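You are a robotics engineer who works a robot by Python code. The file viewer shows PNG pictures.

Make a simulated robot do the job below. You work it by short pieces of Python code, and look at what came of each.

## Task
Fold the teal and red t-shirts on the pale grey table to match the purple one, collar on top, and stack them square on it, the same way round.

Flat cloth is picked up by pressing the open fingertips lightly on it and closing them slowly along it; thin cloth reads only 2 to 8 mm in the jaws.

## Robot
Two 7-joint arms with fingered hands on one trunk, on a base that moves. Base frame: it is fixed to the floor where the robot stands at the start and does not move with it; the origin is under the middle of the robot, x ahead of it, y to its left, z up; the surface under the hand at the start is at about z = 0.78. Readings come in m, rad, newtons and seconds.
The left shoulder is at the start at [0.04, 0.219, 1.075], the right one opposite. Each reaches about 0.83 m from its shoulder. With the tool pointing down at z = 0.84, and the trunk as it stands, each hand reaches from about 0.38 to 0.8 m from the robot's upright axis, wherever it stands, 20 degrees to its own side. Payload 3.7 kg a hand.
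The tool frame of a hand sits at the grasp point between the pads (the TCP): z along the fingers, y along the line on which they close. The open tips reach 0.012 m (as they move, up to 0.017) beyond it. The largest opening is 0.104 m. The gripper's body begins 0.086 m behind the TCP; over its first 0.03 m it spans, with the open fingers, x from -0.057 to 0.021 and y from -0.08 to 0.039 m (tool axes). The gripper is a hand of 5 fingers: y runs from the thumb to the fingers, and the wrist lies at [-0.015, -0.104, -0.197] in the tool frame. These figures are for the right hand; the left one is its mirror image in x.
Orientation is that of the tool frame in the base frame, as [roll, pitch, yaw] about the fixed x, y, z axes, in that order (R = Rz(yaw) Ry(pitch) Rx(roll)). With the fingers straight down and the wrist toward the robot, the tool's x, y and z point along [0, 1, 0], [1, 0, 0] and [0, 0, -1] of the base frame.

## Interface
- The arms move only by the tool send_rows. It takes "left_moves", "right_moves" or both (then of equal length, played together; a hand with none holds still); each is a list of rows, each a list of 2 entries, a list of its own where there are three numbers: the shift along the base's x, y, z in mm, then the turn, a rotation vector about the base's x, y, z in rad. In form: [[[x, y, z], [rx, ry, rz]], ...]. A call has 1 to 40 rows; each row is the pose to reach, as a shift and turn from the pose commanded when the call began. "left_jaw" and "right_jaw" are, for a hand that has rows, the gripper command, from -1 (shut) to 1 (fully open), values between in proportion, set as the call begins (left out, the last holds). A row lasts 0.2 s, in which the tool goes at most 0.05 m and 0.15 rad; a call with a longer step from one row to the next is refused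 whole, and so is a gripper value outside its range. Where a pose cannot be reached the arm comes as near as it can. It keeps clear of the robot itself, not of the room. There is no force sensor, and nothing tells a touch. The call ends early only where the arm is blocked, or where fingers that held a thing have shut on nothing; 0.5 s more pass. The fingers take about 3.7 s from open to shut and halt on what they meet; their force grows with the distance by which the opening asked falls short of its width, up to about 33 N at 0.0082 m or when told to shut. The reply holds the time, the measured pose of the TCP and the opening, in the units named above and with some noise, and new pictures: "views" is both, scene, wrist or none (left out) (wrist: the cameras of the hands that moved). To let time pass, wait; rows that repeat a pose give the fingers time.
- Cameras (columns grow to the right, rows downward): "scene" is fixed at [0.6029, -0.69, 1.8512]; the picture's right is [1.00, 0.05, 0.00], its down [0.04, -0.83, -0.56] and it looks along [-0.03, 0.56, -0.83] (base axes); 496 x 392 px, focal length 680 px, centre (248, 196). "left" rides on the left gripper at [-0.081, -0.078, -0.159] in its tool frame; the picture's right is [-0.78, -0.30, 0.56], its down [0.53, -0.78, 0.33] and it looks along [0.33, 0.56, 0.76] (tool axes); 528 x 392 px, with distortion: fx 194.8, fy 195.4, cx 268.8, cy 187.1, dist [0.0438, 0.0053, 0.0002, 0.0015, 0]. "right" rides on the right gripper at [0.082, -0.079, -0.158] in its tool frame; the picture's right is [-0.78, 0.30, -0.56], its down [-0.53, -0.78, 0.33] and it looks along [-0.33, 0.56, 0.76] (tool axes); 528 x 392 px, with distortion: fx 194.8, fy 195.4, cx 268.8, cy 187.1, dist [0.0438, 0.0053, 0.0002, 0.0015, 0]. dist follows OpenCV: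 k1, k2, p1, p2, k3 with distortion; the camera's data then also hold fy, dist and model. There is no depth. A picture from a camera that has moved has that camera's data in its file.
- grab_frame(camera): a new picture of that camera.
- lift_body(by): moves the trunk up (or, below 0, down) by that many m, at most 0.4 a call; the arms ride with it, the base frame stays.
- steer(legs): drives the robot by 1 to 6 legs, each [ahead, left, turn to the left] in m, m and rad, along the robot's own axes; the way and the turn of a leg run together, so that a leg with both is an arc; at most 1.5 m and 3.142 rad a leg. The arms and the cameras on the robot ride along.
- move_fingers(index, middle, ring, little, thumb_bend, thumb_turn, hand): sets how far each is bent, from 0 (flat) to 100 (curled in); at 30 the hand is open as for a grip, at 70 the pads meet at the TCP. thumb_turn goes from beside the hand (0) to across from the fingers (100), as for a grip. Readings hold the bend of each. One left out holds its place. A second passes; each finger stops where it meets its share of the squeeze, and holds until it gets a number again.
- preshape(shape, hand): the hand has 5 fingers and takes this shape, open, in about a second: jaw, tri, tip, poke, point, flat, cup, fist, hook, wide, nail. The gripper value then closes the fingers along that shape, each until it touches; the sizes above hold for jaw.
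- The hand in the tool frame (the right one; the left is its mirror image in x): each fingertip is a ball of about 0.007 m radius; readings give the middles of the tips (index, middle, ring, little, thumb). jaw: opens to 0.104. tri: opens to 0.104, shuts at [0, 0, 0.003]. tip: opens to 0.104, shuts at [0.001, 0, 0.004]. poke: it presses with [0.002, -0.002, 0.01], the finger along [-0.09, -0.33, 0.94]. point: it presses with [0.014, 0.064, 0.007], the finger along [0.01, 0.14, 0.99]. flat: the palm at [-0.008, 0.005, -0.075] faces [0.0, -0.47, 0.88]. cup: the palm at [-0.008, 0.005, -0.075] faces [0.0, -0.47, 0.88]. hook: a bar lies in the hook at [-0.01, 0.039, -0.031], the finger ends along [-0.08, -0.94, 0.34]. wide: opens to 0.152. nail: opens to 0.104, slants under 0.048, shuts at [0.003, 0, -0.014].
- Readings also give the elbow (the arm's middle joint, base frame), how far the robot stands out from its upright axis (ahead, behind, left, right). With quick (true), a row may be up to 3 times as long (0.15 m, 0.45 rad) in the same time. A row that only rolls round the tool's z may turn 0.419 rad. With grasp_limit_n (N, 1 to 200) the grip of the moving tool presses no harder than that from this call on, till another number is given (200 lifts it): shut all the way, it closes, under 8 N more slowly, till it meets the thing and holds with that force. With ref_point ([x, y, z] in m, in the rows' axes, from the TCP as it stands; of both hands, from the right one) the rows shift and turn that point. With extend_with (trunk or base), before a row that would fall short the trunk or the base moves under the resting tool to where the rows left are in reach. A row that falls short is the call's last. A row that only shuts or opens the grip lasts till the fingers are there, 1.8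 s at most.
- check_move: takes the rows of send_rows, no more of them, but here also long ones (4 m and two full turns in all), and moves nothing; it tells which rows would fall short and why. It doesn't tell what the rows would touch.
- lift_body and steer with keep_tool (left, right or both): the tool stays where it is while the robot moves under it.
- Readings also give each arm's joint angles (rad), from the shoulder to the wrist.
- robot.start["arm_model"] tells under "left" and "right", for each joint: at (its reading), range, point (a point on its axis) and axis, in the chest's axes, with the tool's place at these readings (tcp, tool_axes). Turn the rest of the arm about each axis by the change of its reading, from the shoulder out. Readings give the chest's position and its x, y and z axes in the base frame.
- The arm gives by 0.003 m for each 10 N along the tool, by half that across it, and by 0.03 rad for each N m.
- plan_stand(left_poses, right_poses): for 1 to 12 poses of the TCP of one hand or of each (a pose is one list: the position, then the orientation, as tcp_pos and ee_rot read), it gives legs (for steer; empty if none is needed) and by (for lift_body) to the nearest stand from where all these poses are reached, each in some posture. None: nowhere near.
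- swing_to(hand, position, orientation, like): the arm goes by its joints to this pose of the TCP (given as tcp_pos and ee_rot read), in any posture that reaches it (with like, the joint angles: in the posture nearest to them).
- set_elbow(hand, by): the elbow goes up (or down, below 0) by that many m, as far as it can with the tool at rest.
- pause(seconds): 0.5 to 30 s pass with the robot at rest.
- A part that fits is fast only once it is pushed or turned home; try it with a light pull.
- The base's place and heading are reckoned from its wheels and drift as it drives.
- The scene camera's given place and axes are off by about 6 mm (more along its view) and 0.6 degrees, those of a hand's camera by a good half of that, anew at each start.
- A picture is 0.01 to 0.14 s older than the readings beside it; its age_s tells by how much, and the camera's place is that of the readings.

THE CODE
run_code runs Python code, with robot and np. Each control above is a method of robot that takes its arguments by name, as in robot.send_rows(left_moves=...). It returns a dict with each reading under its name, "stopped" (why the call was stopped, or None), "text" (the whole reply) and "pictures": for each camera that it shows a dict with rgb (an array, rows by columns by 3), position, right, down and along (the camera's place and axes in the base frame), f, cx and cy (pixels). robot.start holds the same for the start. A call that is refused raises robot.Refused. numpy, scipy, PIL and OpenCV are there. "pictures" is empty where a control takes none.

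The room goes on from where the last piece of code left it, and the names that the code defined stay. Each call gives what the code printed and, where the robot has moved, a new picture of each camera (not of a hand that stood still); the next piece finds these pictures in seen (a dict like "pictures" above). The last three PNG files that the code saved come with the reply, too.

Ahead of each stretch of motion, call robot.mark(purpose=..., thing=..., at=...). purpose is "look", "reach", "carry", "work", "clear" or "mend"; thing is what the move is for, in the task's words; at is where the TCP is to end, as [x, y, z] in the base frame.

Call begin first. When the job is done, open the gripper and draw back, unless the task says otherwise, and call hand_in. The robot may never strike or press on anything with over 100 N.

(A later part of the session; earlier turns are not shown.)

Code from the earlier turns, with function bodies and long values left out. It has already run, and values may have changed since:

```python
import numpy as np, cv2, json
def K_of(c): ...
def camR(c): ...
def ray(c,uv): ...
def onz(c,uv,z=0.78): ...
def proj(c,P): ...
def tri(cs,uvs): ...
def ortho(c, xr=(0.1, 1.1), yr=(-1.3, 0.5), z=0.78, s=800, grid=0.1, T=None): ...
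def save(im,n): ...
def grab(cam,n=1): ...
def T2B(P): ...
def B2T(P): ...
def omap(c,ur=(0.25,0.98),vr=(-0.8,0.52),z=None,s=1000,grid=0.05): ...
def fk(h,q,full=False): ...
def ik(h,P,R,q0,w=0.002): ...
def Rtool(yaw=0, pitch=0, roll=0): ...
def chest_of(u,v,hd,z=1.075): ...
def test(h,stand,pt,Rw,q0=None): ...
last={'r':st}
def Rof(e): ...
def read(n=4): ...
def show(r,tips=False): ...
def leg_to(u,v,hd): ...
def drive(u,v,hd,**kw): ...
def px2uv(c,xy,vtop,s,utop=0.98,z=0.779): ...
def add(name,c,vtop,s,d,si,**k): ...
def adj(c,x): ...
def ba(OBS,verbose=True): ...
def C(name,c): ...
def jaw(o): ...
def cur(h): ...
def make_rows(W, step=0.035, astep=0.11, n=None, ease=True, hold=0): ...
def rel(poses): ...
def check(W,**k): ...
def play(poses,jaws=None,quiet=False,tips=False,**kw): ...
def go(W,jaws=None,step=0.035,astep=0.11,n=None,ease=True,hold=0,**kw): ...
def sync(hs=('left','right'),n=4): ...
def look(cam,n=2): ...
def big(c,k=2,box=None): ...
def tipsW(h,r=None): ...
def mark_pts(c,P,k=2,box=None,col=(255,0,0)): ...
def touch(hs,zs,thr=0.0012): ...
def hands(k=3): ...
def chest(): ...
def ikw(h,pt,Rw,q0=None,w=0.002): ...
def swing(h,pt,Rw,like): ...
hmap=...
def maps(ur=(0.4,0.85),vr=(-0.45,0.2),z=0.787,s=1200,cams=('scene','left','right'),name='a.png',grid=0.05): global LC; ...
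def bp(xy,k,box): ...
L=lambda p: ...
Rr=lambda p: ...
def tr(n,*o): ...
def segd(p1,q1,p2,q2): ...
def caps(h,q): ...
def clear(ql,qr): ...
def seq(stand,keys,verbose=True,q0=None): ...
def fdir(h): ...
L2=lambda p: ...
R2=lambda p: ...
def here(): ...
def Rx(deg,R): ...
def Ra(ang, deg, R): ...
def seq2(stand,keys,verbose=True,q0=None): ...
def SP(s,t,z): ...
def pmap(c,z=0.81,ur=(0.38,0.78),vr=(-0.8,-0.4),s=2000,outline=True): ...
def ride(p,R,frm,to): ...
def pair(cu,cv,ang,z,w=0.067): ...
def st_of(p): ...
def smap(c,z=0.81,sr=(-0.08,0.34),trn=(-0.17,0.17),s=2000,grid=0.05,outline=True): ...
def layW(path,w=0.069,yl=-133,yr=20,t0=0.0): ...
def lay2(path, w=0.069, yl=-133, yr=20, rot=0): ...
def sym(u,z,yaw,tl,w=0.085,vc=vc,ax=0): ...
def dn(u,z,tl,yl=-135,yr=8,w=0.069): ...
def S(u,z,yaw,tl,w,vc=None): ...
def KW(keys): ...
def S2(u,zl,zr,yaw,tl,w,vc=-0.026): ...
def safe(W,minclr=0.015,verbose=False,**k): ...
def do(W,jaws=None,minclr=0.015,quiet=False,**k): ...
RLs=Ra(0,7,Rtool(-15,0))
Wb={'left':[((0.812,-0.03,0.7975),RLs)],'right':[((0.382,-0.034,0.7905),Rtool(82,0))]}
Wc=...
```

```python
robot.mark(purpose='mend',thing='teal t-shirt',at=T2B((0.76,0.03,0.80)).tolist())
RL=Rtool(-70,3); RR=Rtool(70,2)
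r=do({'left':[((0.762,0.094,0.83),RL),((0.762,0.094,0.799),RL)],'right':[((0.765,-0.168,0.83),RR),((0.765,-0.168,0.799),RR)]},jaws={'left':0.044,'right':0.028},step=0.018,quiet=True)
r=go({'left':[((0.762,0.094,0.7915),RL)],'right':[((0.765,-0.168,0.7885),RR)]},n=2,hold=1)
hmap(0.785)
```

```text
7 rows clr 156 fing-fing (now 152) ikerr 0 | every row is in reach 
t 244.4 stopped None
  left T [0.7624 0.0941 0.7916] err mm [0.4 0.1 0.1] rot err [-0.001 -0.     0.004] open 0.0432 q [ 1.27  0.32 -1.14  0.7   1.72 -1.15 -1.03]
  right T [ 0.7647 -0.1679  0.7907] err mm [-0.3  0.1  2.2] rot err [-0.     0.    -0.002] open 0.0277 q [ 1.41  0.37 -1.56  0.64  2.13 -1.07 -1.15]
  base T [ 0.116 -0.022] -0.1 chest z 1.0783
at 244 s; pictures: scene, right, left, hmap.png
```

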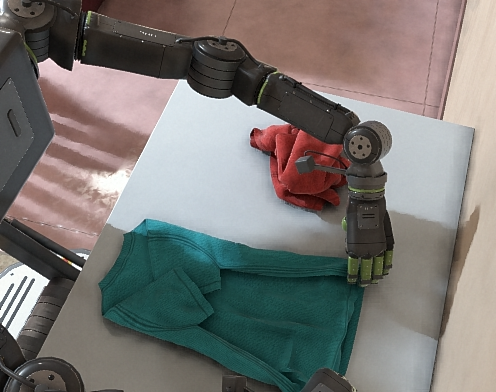

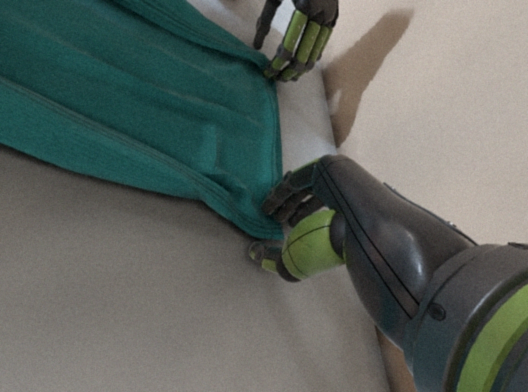

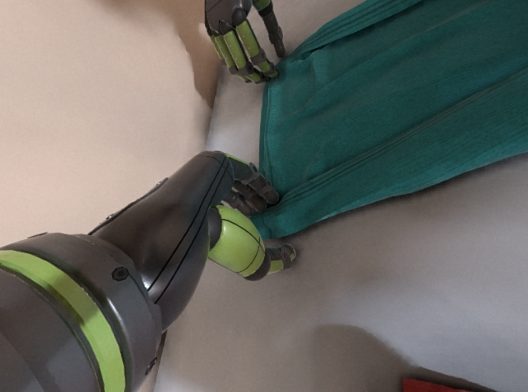

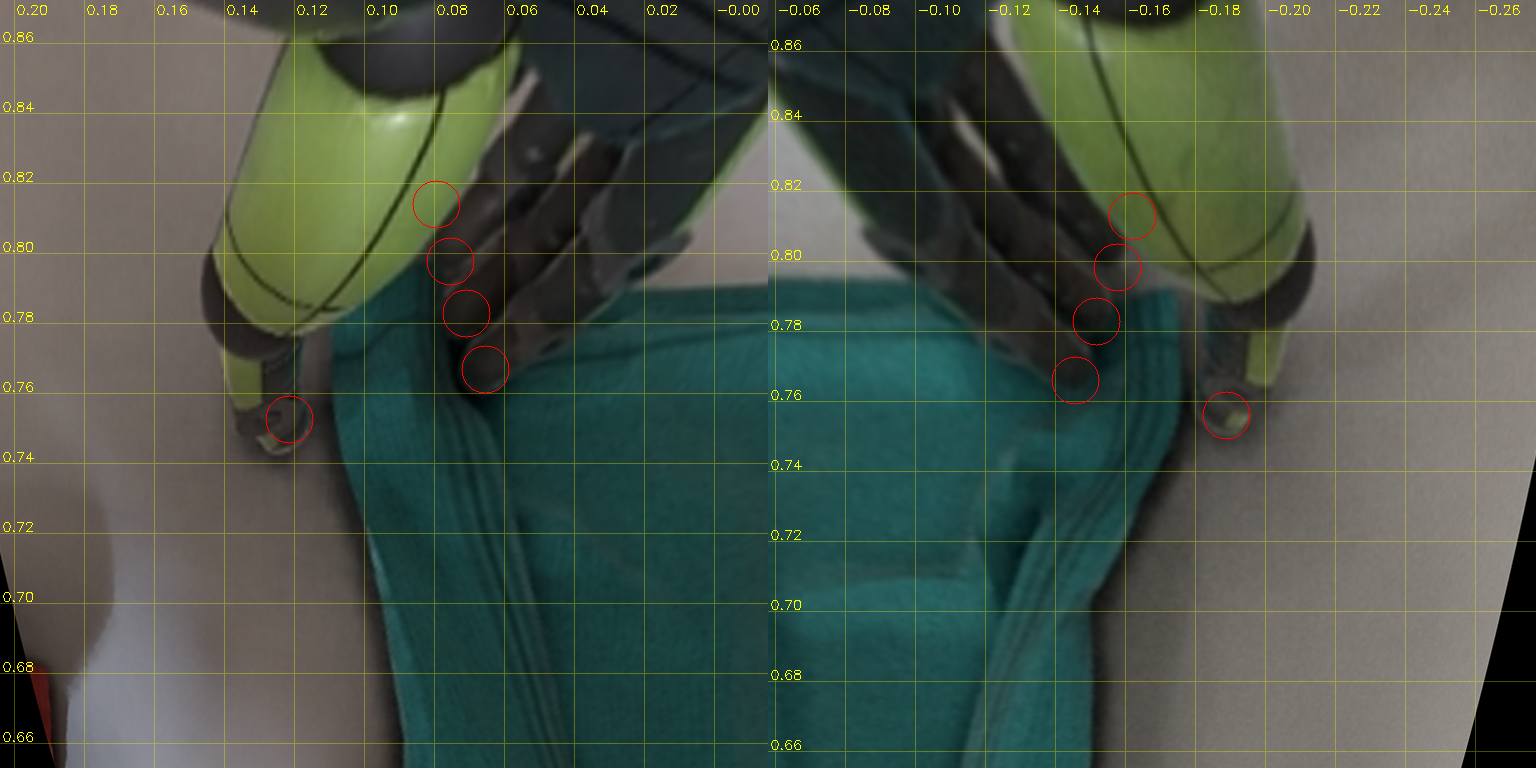

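```python
r=go({'left':[((0.757,0.108,0.7915),RL)],'right':[((0.767,-0.162,0.789),RR)]},jaws={'left':0.0,'right':0.0},n=7,hold=3,ease=False,quiet=True)
r=do({'left':[((0.757,0.098,0.818),Ra(0,4,Rtool(-68,-3)))],'right':[((0.767,-0.160,0.797),RR)]},step=0.012)
hands()
```

```text
3 rows clr 163 fing-fing (now 180) ikerr 0 | every row is in reach 
t 248.0 stopped None
  left T [0.7569 0.0978 0.8182] err mm [-0.1 -0.2  0.2] rot err [-0.001 -0.002  0.004] open 0.0 q [ 1.34  0.4  -1.25  0.91  1.66 -1.11 -0.82]
  right T [ 0.7667 -0.16    0.7965] err mm [-0.3 -0.  -0.5] rot err [0.    0.002 0.   ] open 0.0 q [ 1.44  0.35 -1.61  0.64  2.18 -1.06 -1.15]
  base T [ 0.116 -0.022] -0.1 chest z 1.0773
at 248 s; pictures: scene, right, left, hands.png
```

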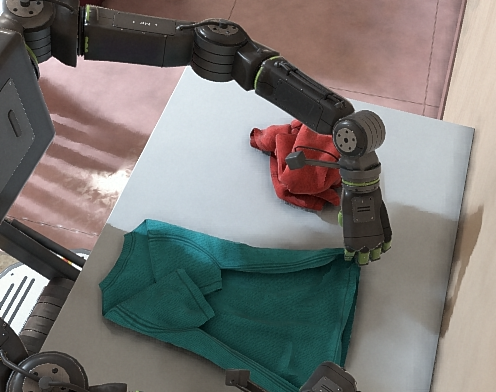

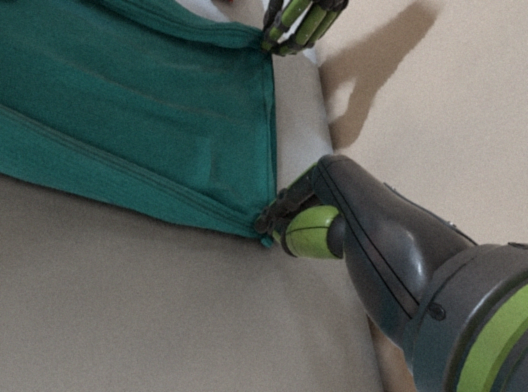

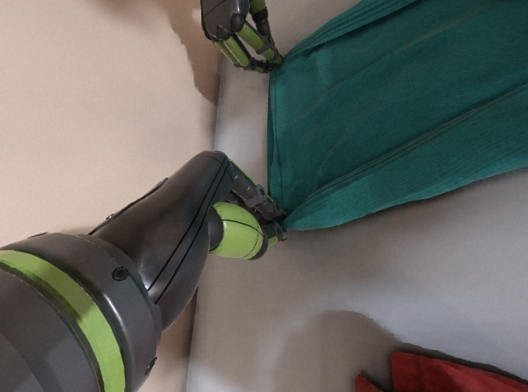

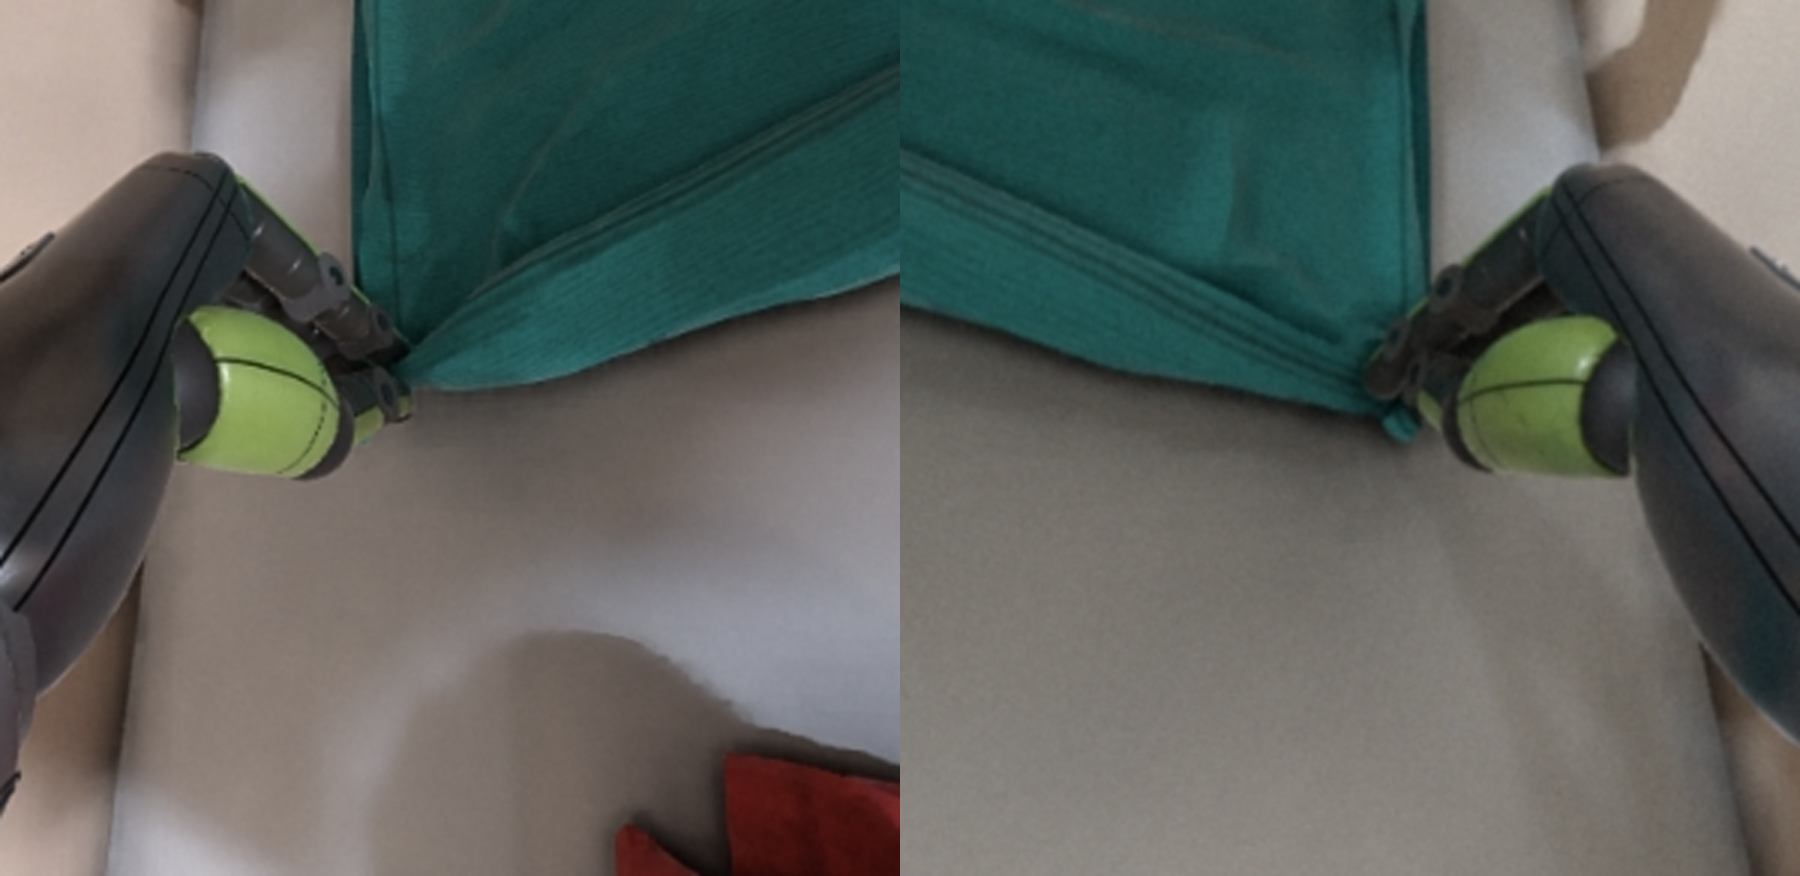

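```python
W={'left':[((0.757,0.072,0.828),Ra(0,7,Rtool(-66,-7))),((0.757,0.042,0.822),Ra(0,10,Rtool(-64,-11))),((0.757,0.024,0.807),Ra(0,12,Rtool(-62,-14)))]}
r=do(W,step=0.014)
```

```text
8 rows clr 80 fing-fing (now 162) ikerr 0 | every row is in reach 
t 250.0 stopped None
  left T [0.7575 0.0231 0.8069] err mm [ 0.5 -0.9 -0.1] rot err [ 0.005  0.001 -0.   ] open 0.0 q [ 1.38  0.24 -1.4   0.97  1.36 -1.04 -0.41]
  right T [ 0.7667 -0.1603  0.7964] err mm [-0.3 -0.3 -0.6] rot err [0.    0.002 0.   ] open 0.0 q [ 1.44  0.35 -1.61  0.64  2.18 -1.06 -1.14]
  base T [ 0.116 -0.022] -0.1 chest z 1.0773
at 250 s; pictures: scene, left
```

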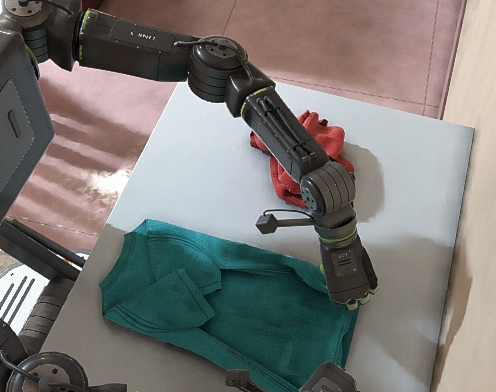

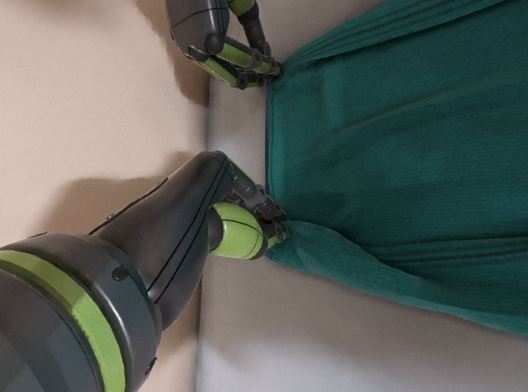

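```python
maps((0.32,0.88),(-0.25,0.2),z=0.785,s=1300)
hands()
print(np.round(B2T(tipsW('right')),3), last['r']['right_bend'])
```

```text
[[ 0.762 -0.158  0.794]
 [ 0.779 -0.162  0.793]
 [ 0.793 -0.17   0.796]
 [ 0.808 -0.175  0.808]
 [ 0.77  -0.154  0.797]] [71.0, 71.0, 72.0, 72.0, 72.0, 100.0]
at 250 s; pictures: a.png, hands.png
```

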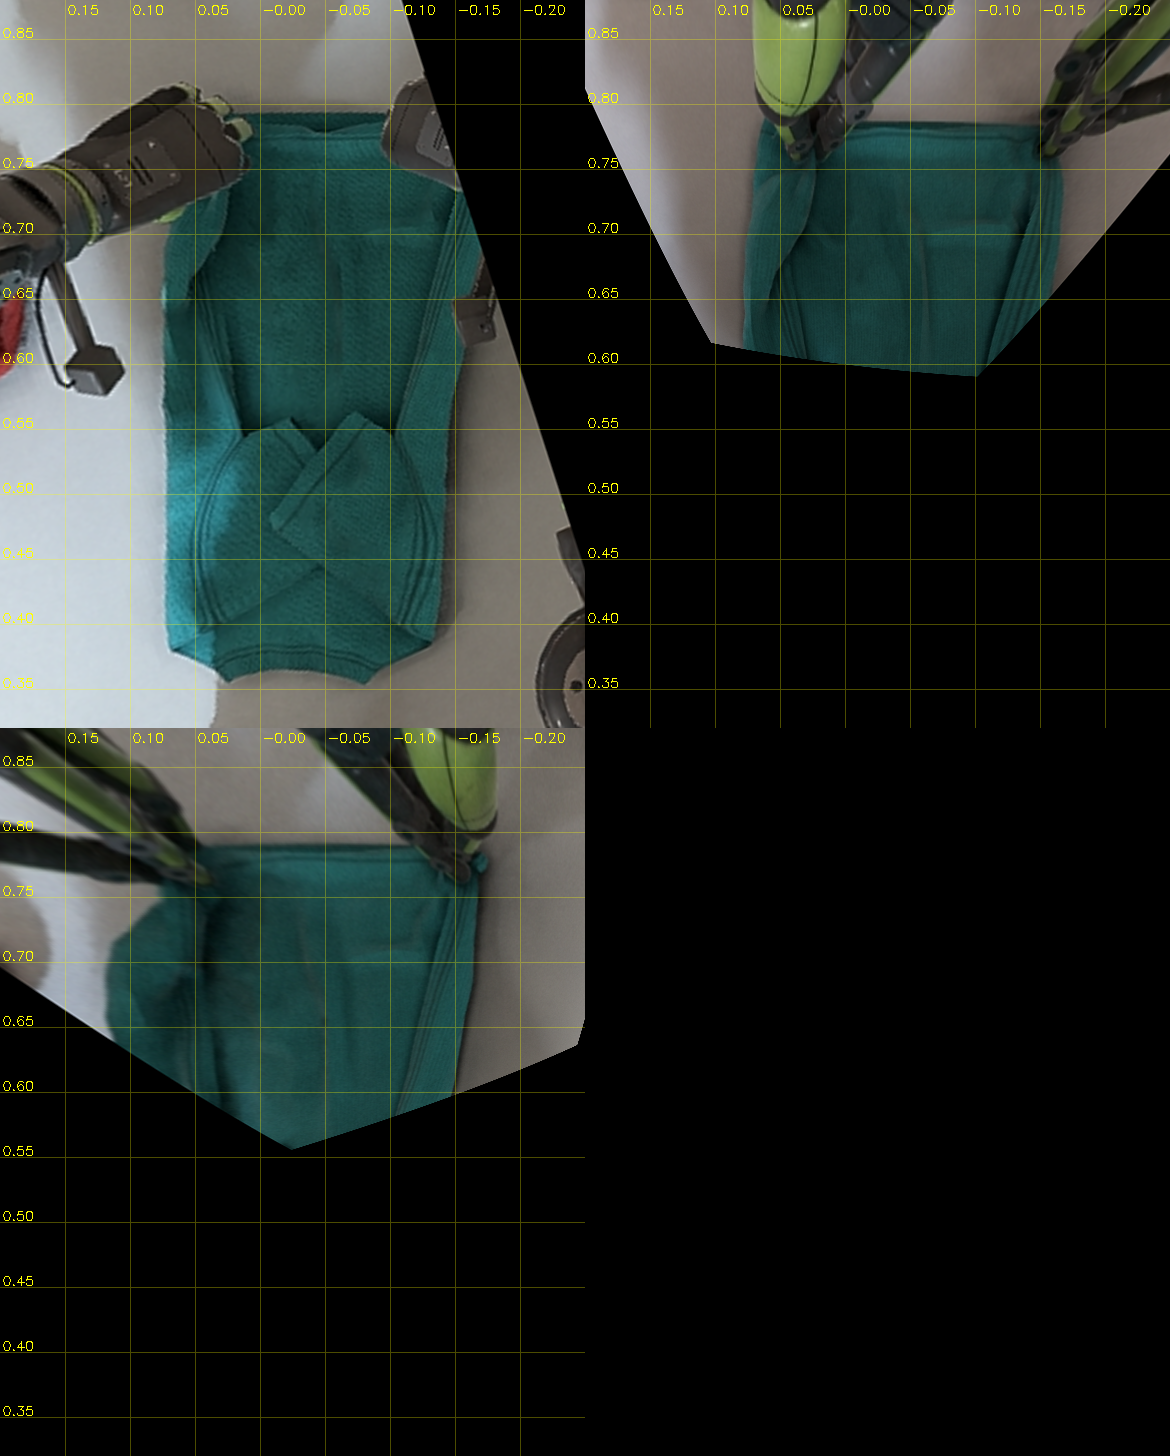

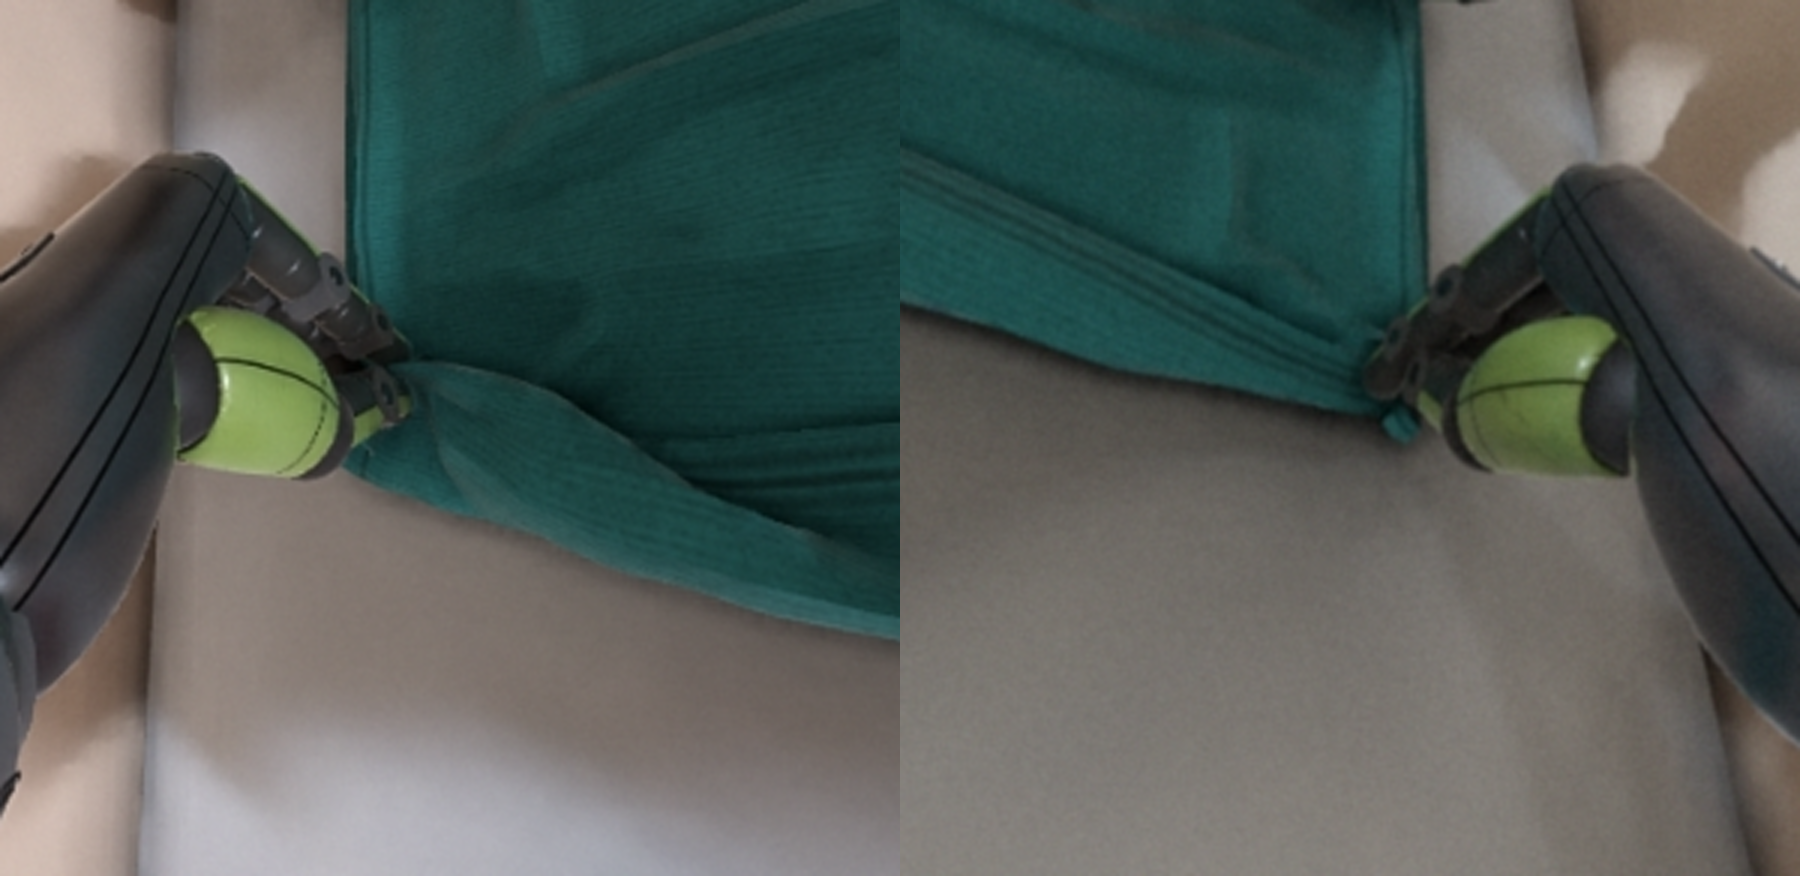

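```python
r=go({'left':[((0.76,0.012,0.804),Ra(0,12,Rtool(-62,-14)))]},jaws={'left':0.028},n=4,hold=1,ease=False,quiet=True)
RLv=Rtool(-60,2)
W={'left':[((0.755,0.004,0.83),Ra(0,12,Rtool(-62,-12))),((0.66,-0.015,0.865),Ra(0,6,Rtool(-60,-4))),((0.50,-0.06,0.84),RLv)]}
robot.mark(purpose='mend',thing='teal t-shirt',at=T2B((0.49,-0.065,0.793)).tolist())
r=do(W,step=0.035)
```

```text
11 rows clr 66 fing-fing (now 66) ikerr 0 | every row is in reach 
t 254.5 stopped None
  left T [ 0.5003 -0.0596  0.8405] err mm [0.3 0.4 0.5] rot err [ 0.004 -0.    -0.004] open 0.029 q [ 1.31  0.51 -1.44  2.1   1.02 -1.1   0.58]
  right T [ 0.7665 -0.1602  0.7964] err mm [-0.5 -0.2 -0.6] rot err [0.    0.002 0.   ] open 0.0 q [ 1.44  0.35 -1.61  0.63  2.18 -1.06 -1.15]
  base T [ 0.116 -0.022] -0.1 chest z 1.0771
at 255 s; pictures: scene, left
```

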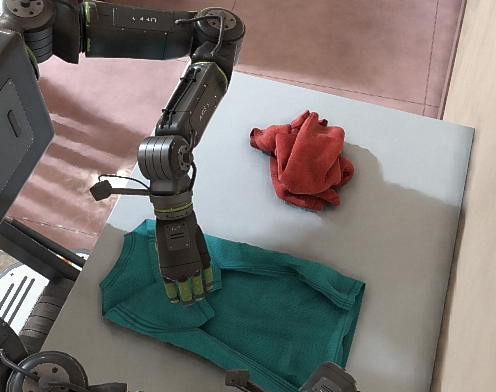

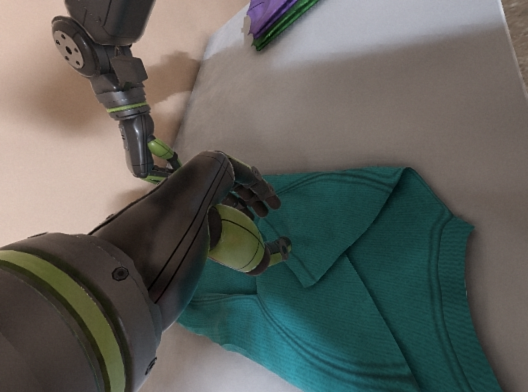

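```python
maps((0.32,0.88),(-0.25,0.2),z=0.785,s=1300)
hmap(0.79)
```

```text
at 255 s; pictures: a.png, hmap.png
```

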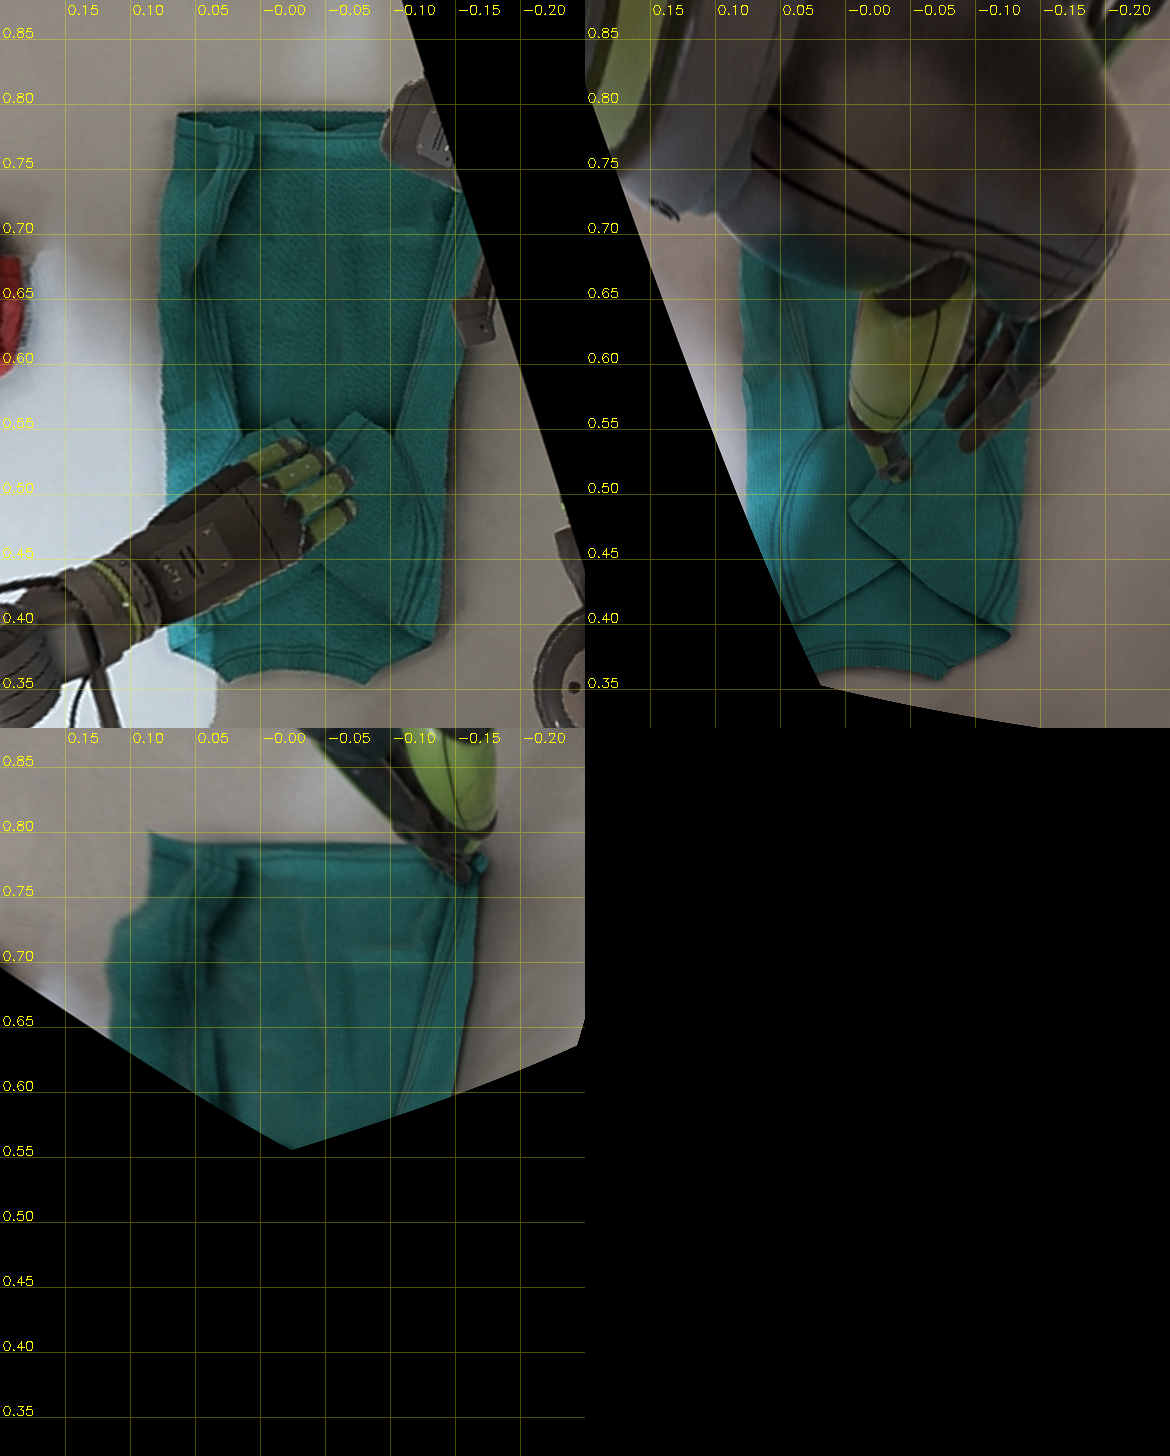

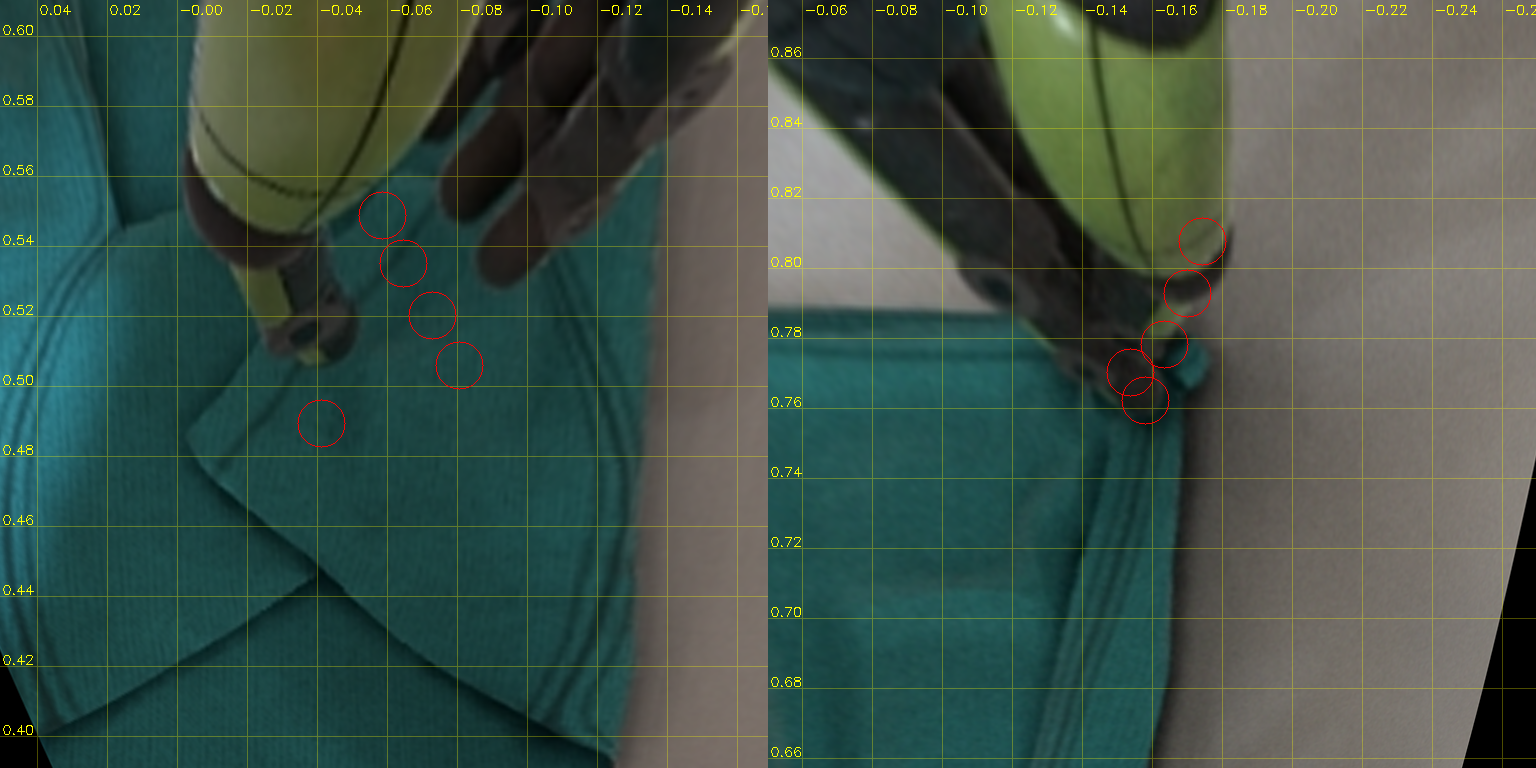

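```python
RLv=Rtool(-70,-1)
r=do({'left':[((0.488,-0.066,0.805),RLv),((0.488,-0.066,0.7915),RLv)]},step=0.012,hold=1)
r=go({'left':[((0.485,-0.057,0.7915),RLv)]},jaws={'left':0.0},n=6,hold=2,ease=False,quiet=True)
r=do({'left':[((0.486,-0.054,0.812),RLv)],'right':[((0.765,-0.15,0.82),Ra(0,3,Rtool(68,-2)))]},step=0.012)
hands()
```

```text
7 rows clr 145 fing-cam (now 144) ikerr 0 | every row is in reach 
t 256.1 stopped None
  left T [ 0.4885 -0.0659  0.7932] err mm [0.5 0.1 1.7] rot err [-0.002  0.001  0.004] open 0.029 q [ 1.25  0.48 -1.52  2.01  1.07 -1.01  0.36]
  right T [ 0.7663 -0.1604  0.7967] err mm [-0.7 -0.4 -0.3] rot err [ 0.     0.002 -0.002] open 0.0 q [ 1.44  0.35 -1.61  0.63  2.18 -1.06 -1.15]
  base T [ 0.116 -0.022] -0.1 chest z 1.0771
3 rows clr 150 fing-cam (now 166) ikerr 0 | every row is in reach 
t 259.5 stopped None
  left T [ 0.4868 -0.0537  0.8118] err mm [ 0.8  0.3 -0.2] rot err [-0.001  0.003  0.006] open 0.0 q [ 1.28  0.52 -1.49  2.06  1.12 -1.03  0.35]
  right T [ 0.7645 -0.1498  0.8198] err mm [-0.5  0.2 -0.2] rot err [ 0.002  0.001 -0.002] open 0.0 q [ 1.51  0.39 -1.67  0.81  2.09 -0.99 -0.96]
  base T [ 0.116 -0.022] -0.1 chest z 1.0771
at 259 s; pictures: scene, right, left, hands.png
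```

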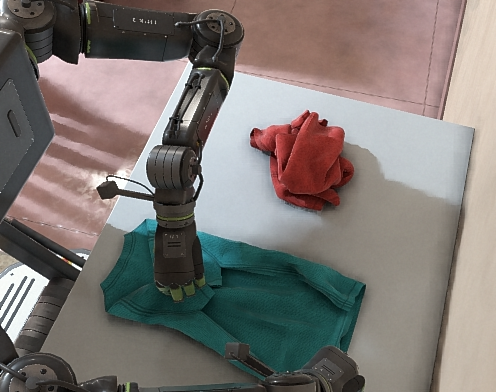

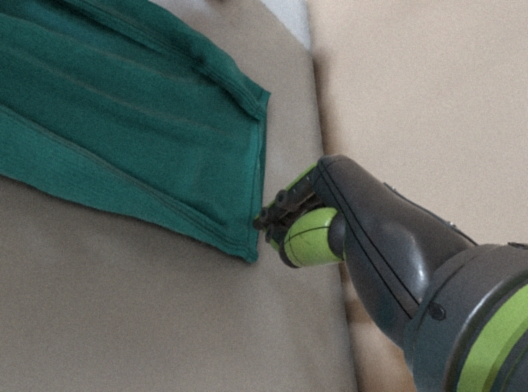

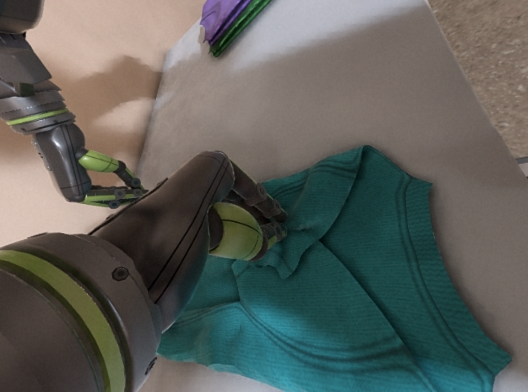

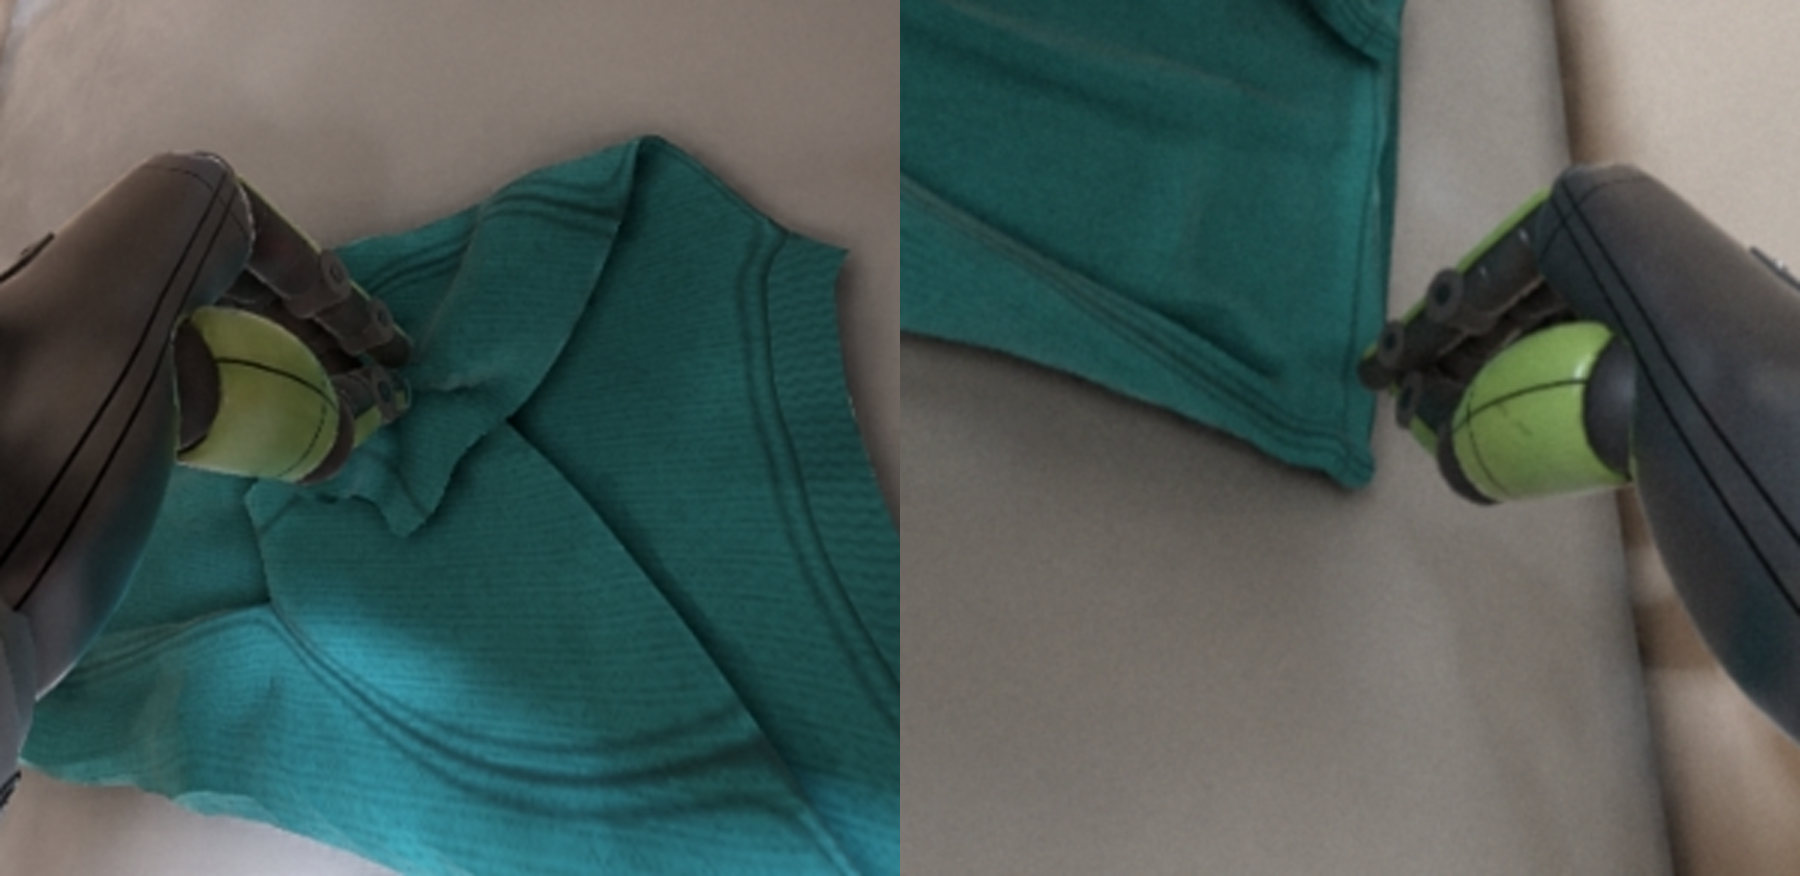

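```python
maps((0.32,0.88),(-0.25,0.2),z=0.785,s=1300)
hmap(0.784)
```

```text
at 259 s; pictures: a.png, hmap.png
```

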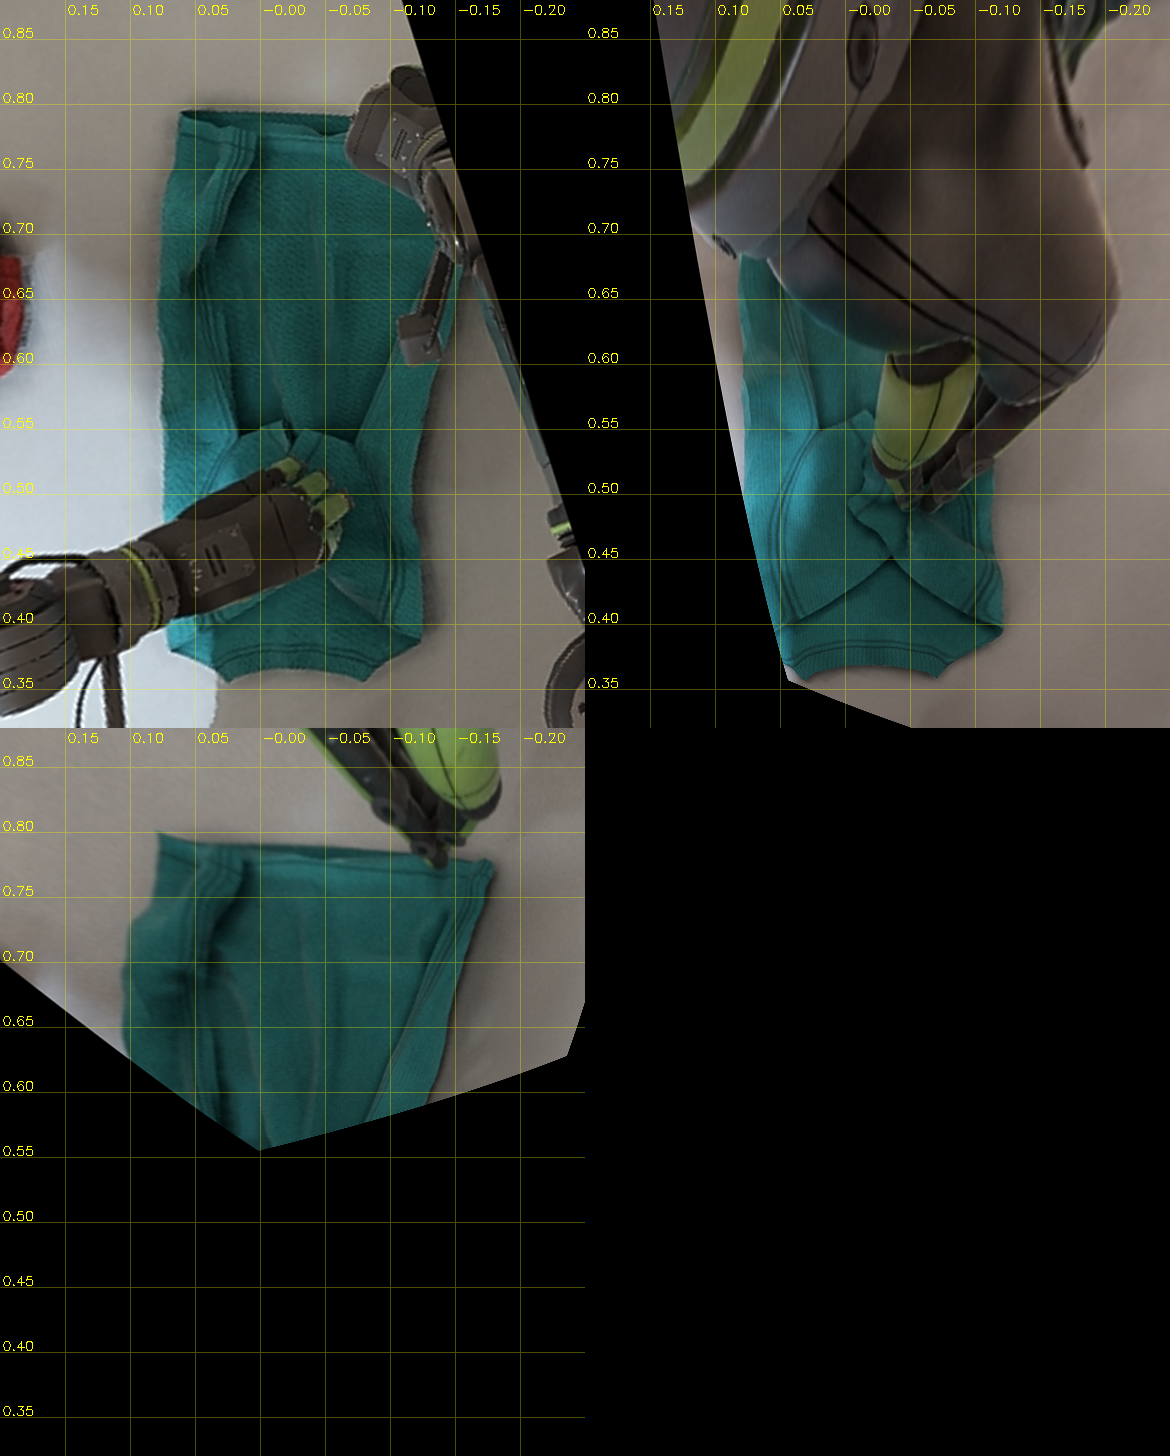

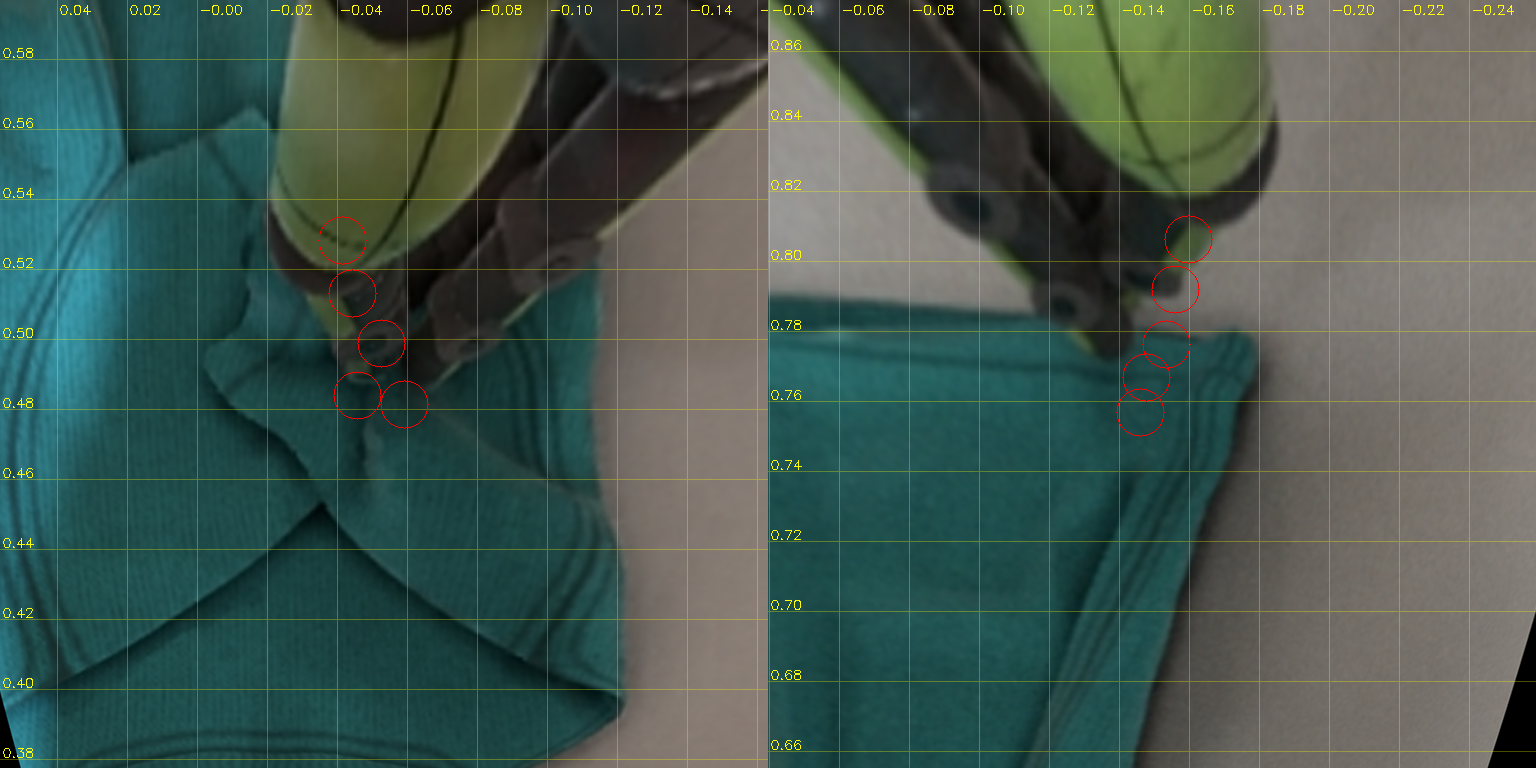

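```python
robot.mark(purpose='mend',thing='teal t-shirt',at=T2B((0.745,-0.07,0.806)).tolist())
RR=Rtool(74,2)
r=do({'right':[((0.745,-0.154,0.818),RR)]},jaws={'right':0.04},n=3,hold=4,quiet=True)
r=do({'right':[((0.741,-0.154,0.7895),RR)]},step=0.012,hold=1)
hmap(0.784)
```

```text
7 rows clr 152 fing-cam (now 148) ikerr 0 | every row is in reach 
4 rows clr 146 fing-cam (now 160) ikerr 0 | every row is in reach 
t 262.1 stopped None
  left T [ 0.4863 -0.0539  0.8118] err mm [ 0.3  0.1 -0.2] rot err [-0.001  0.002  0.006] open 0.0 q [ 1.28  0.52 -1.49  2.06  1.12 -1.03  0.35]
  right T [ 0.7405 -0.1545  0.7908] err mm [-0.5 -0.5  1.3] rot err [ 0.004 -0.001 -0.002] open 0.0406 q [ 1.44  0.44 -1.64  0.83  2.18 -1.02 -1.13]
  base T [ 0.116 -0.022] -0.1 chest z 1.0775
at 262 s; pictures: scene, right, hmap.png
```

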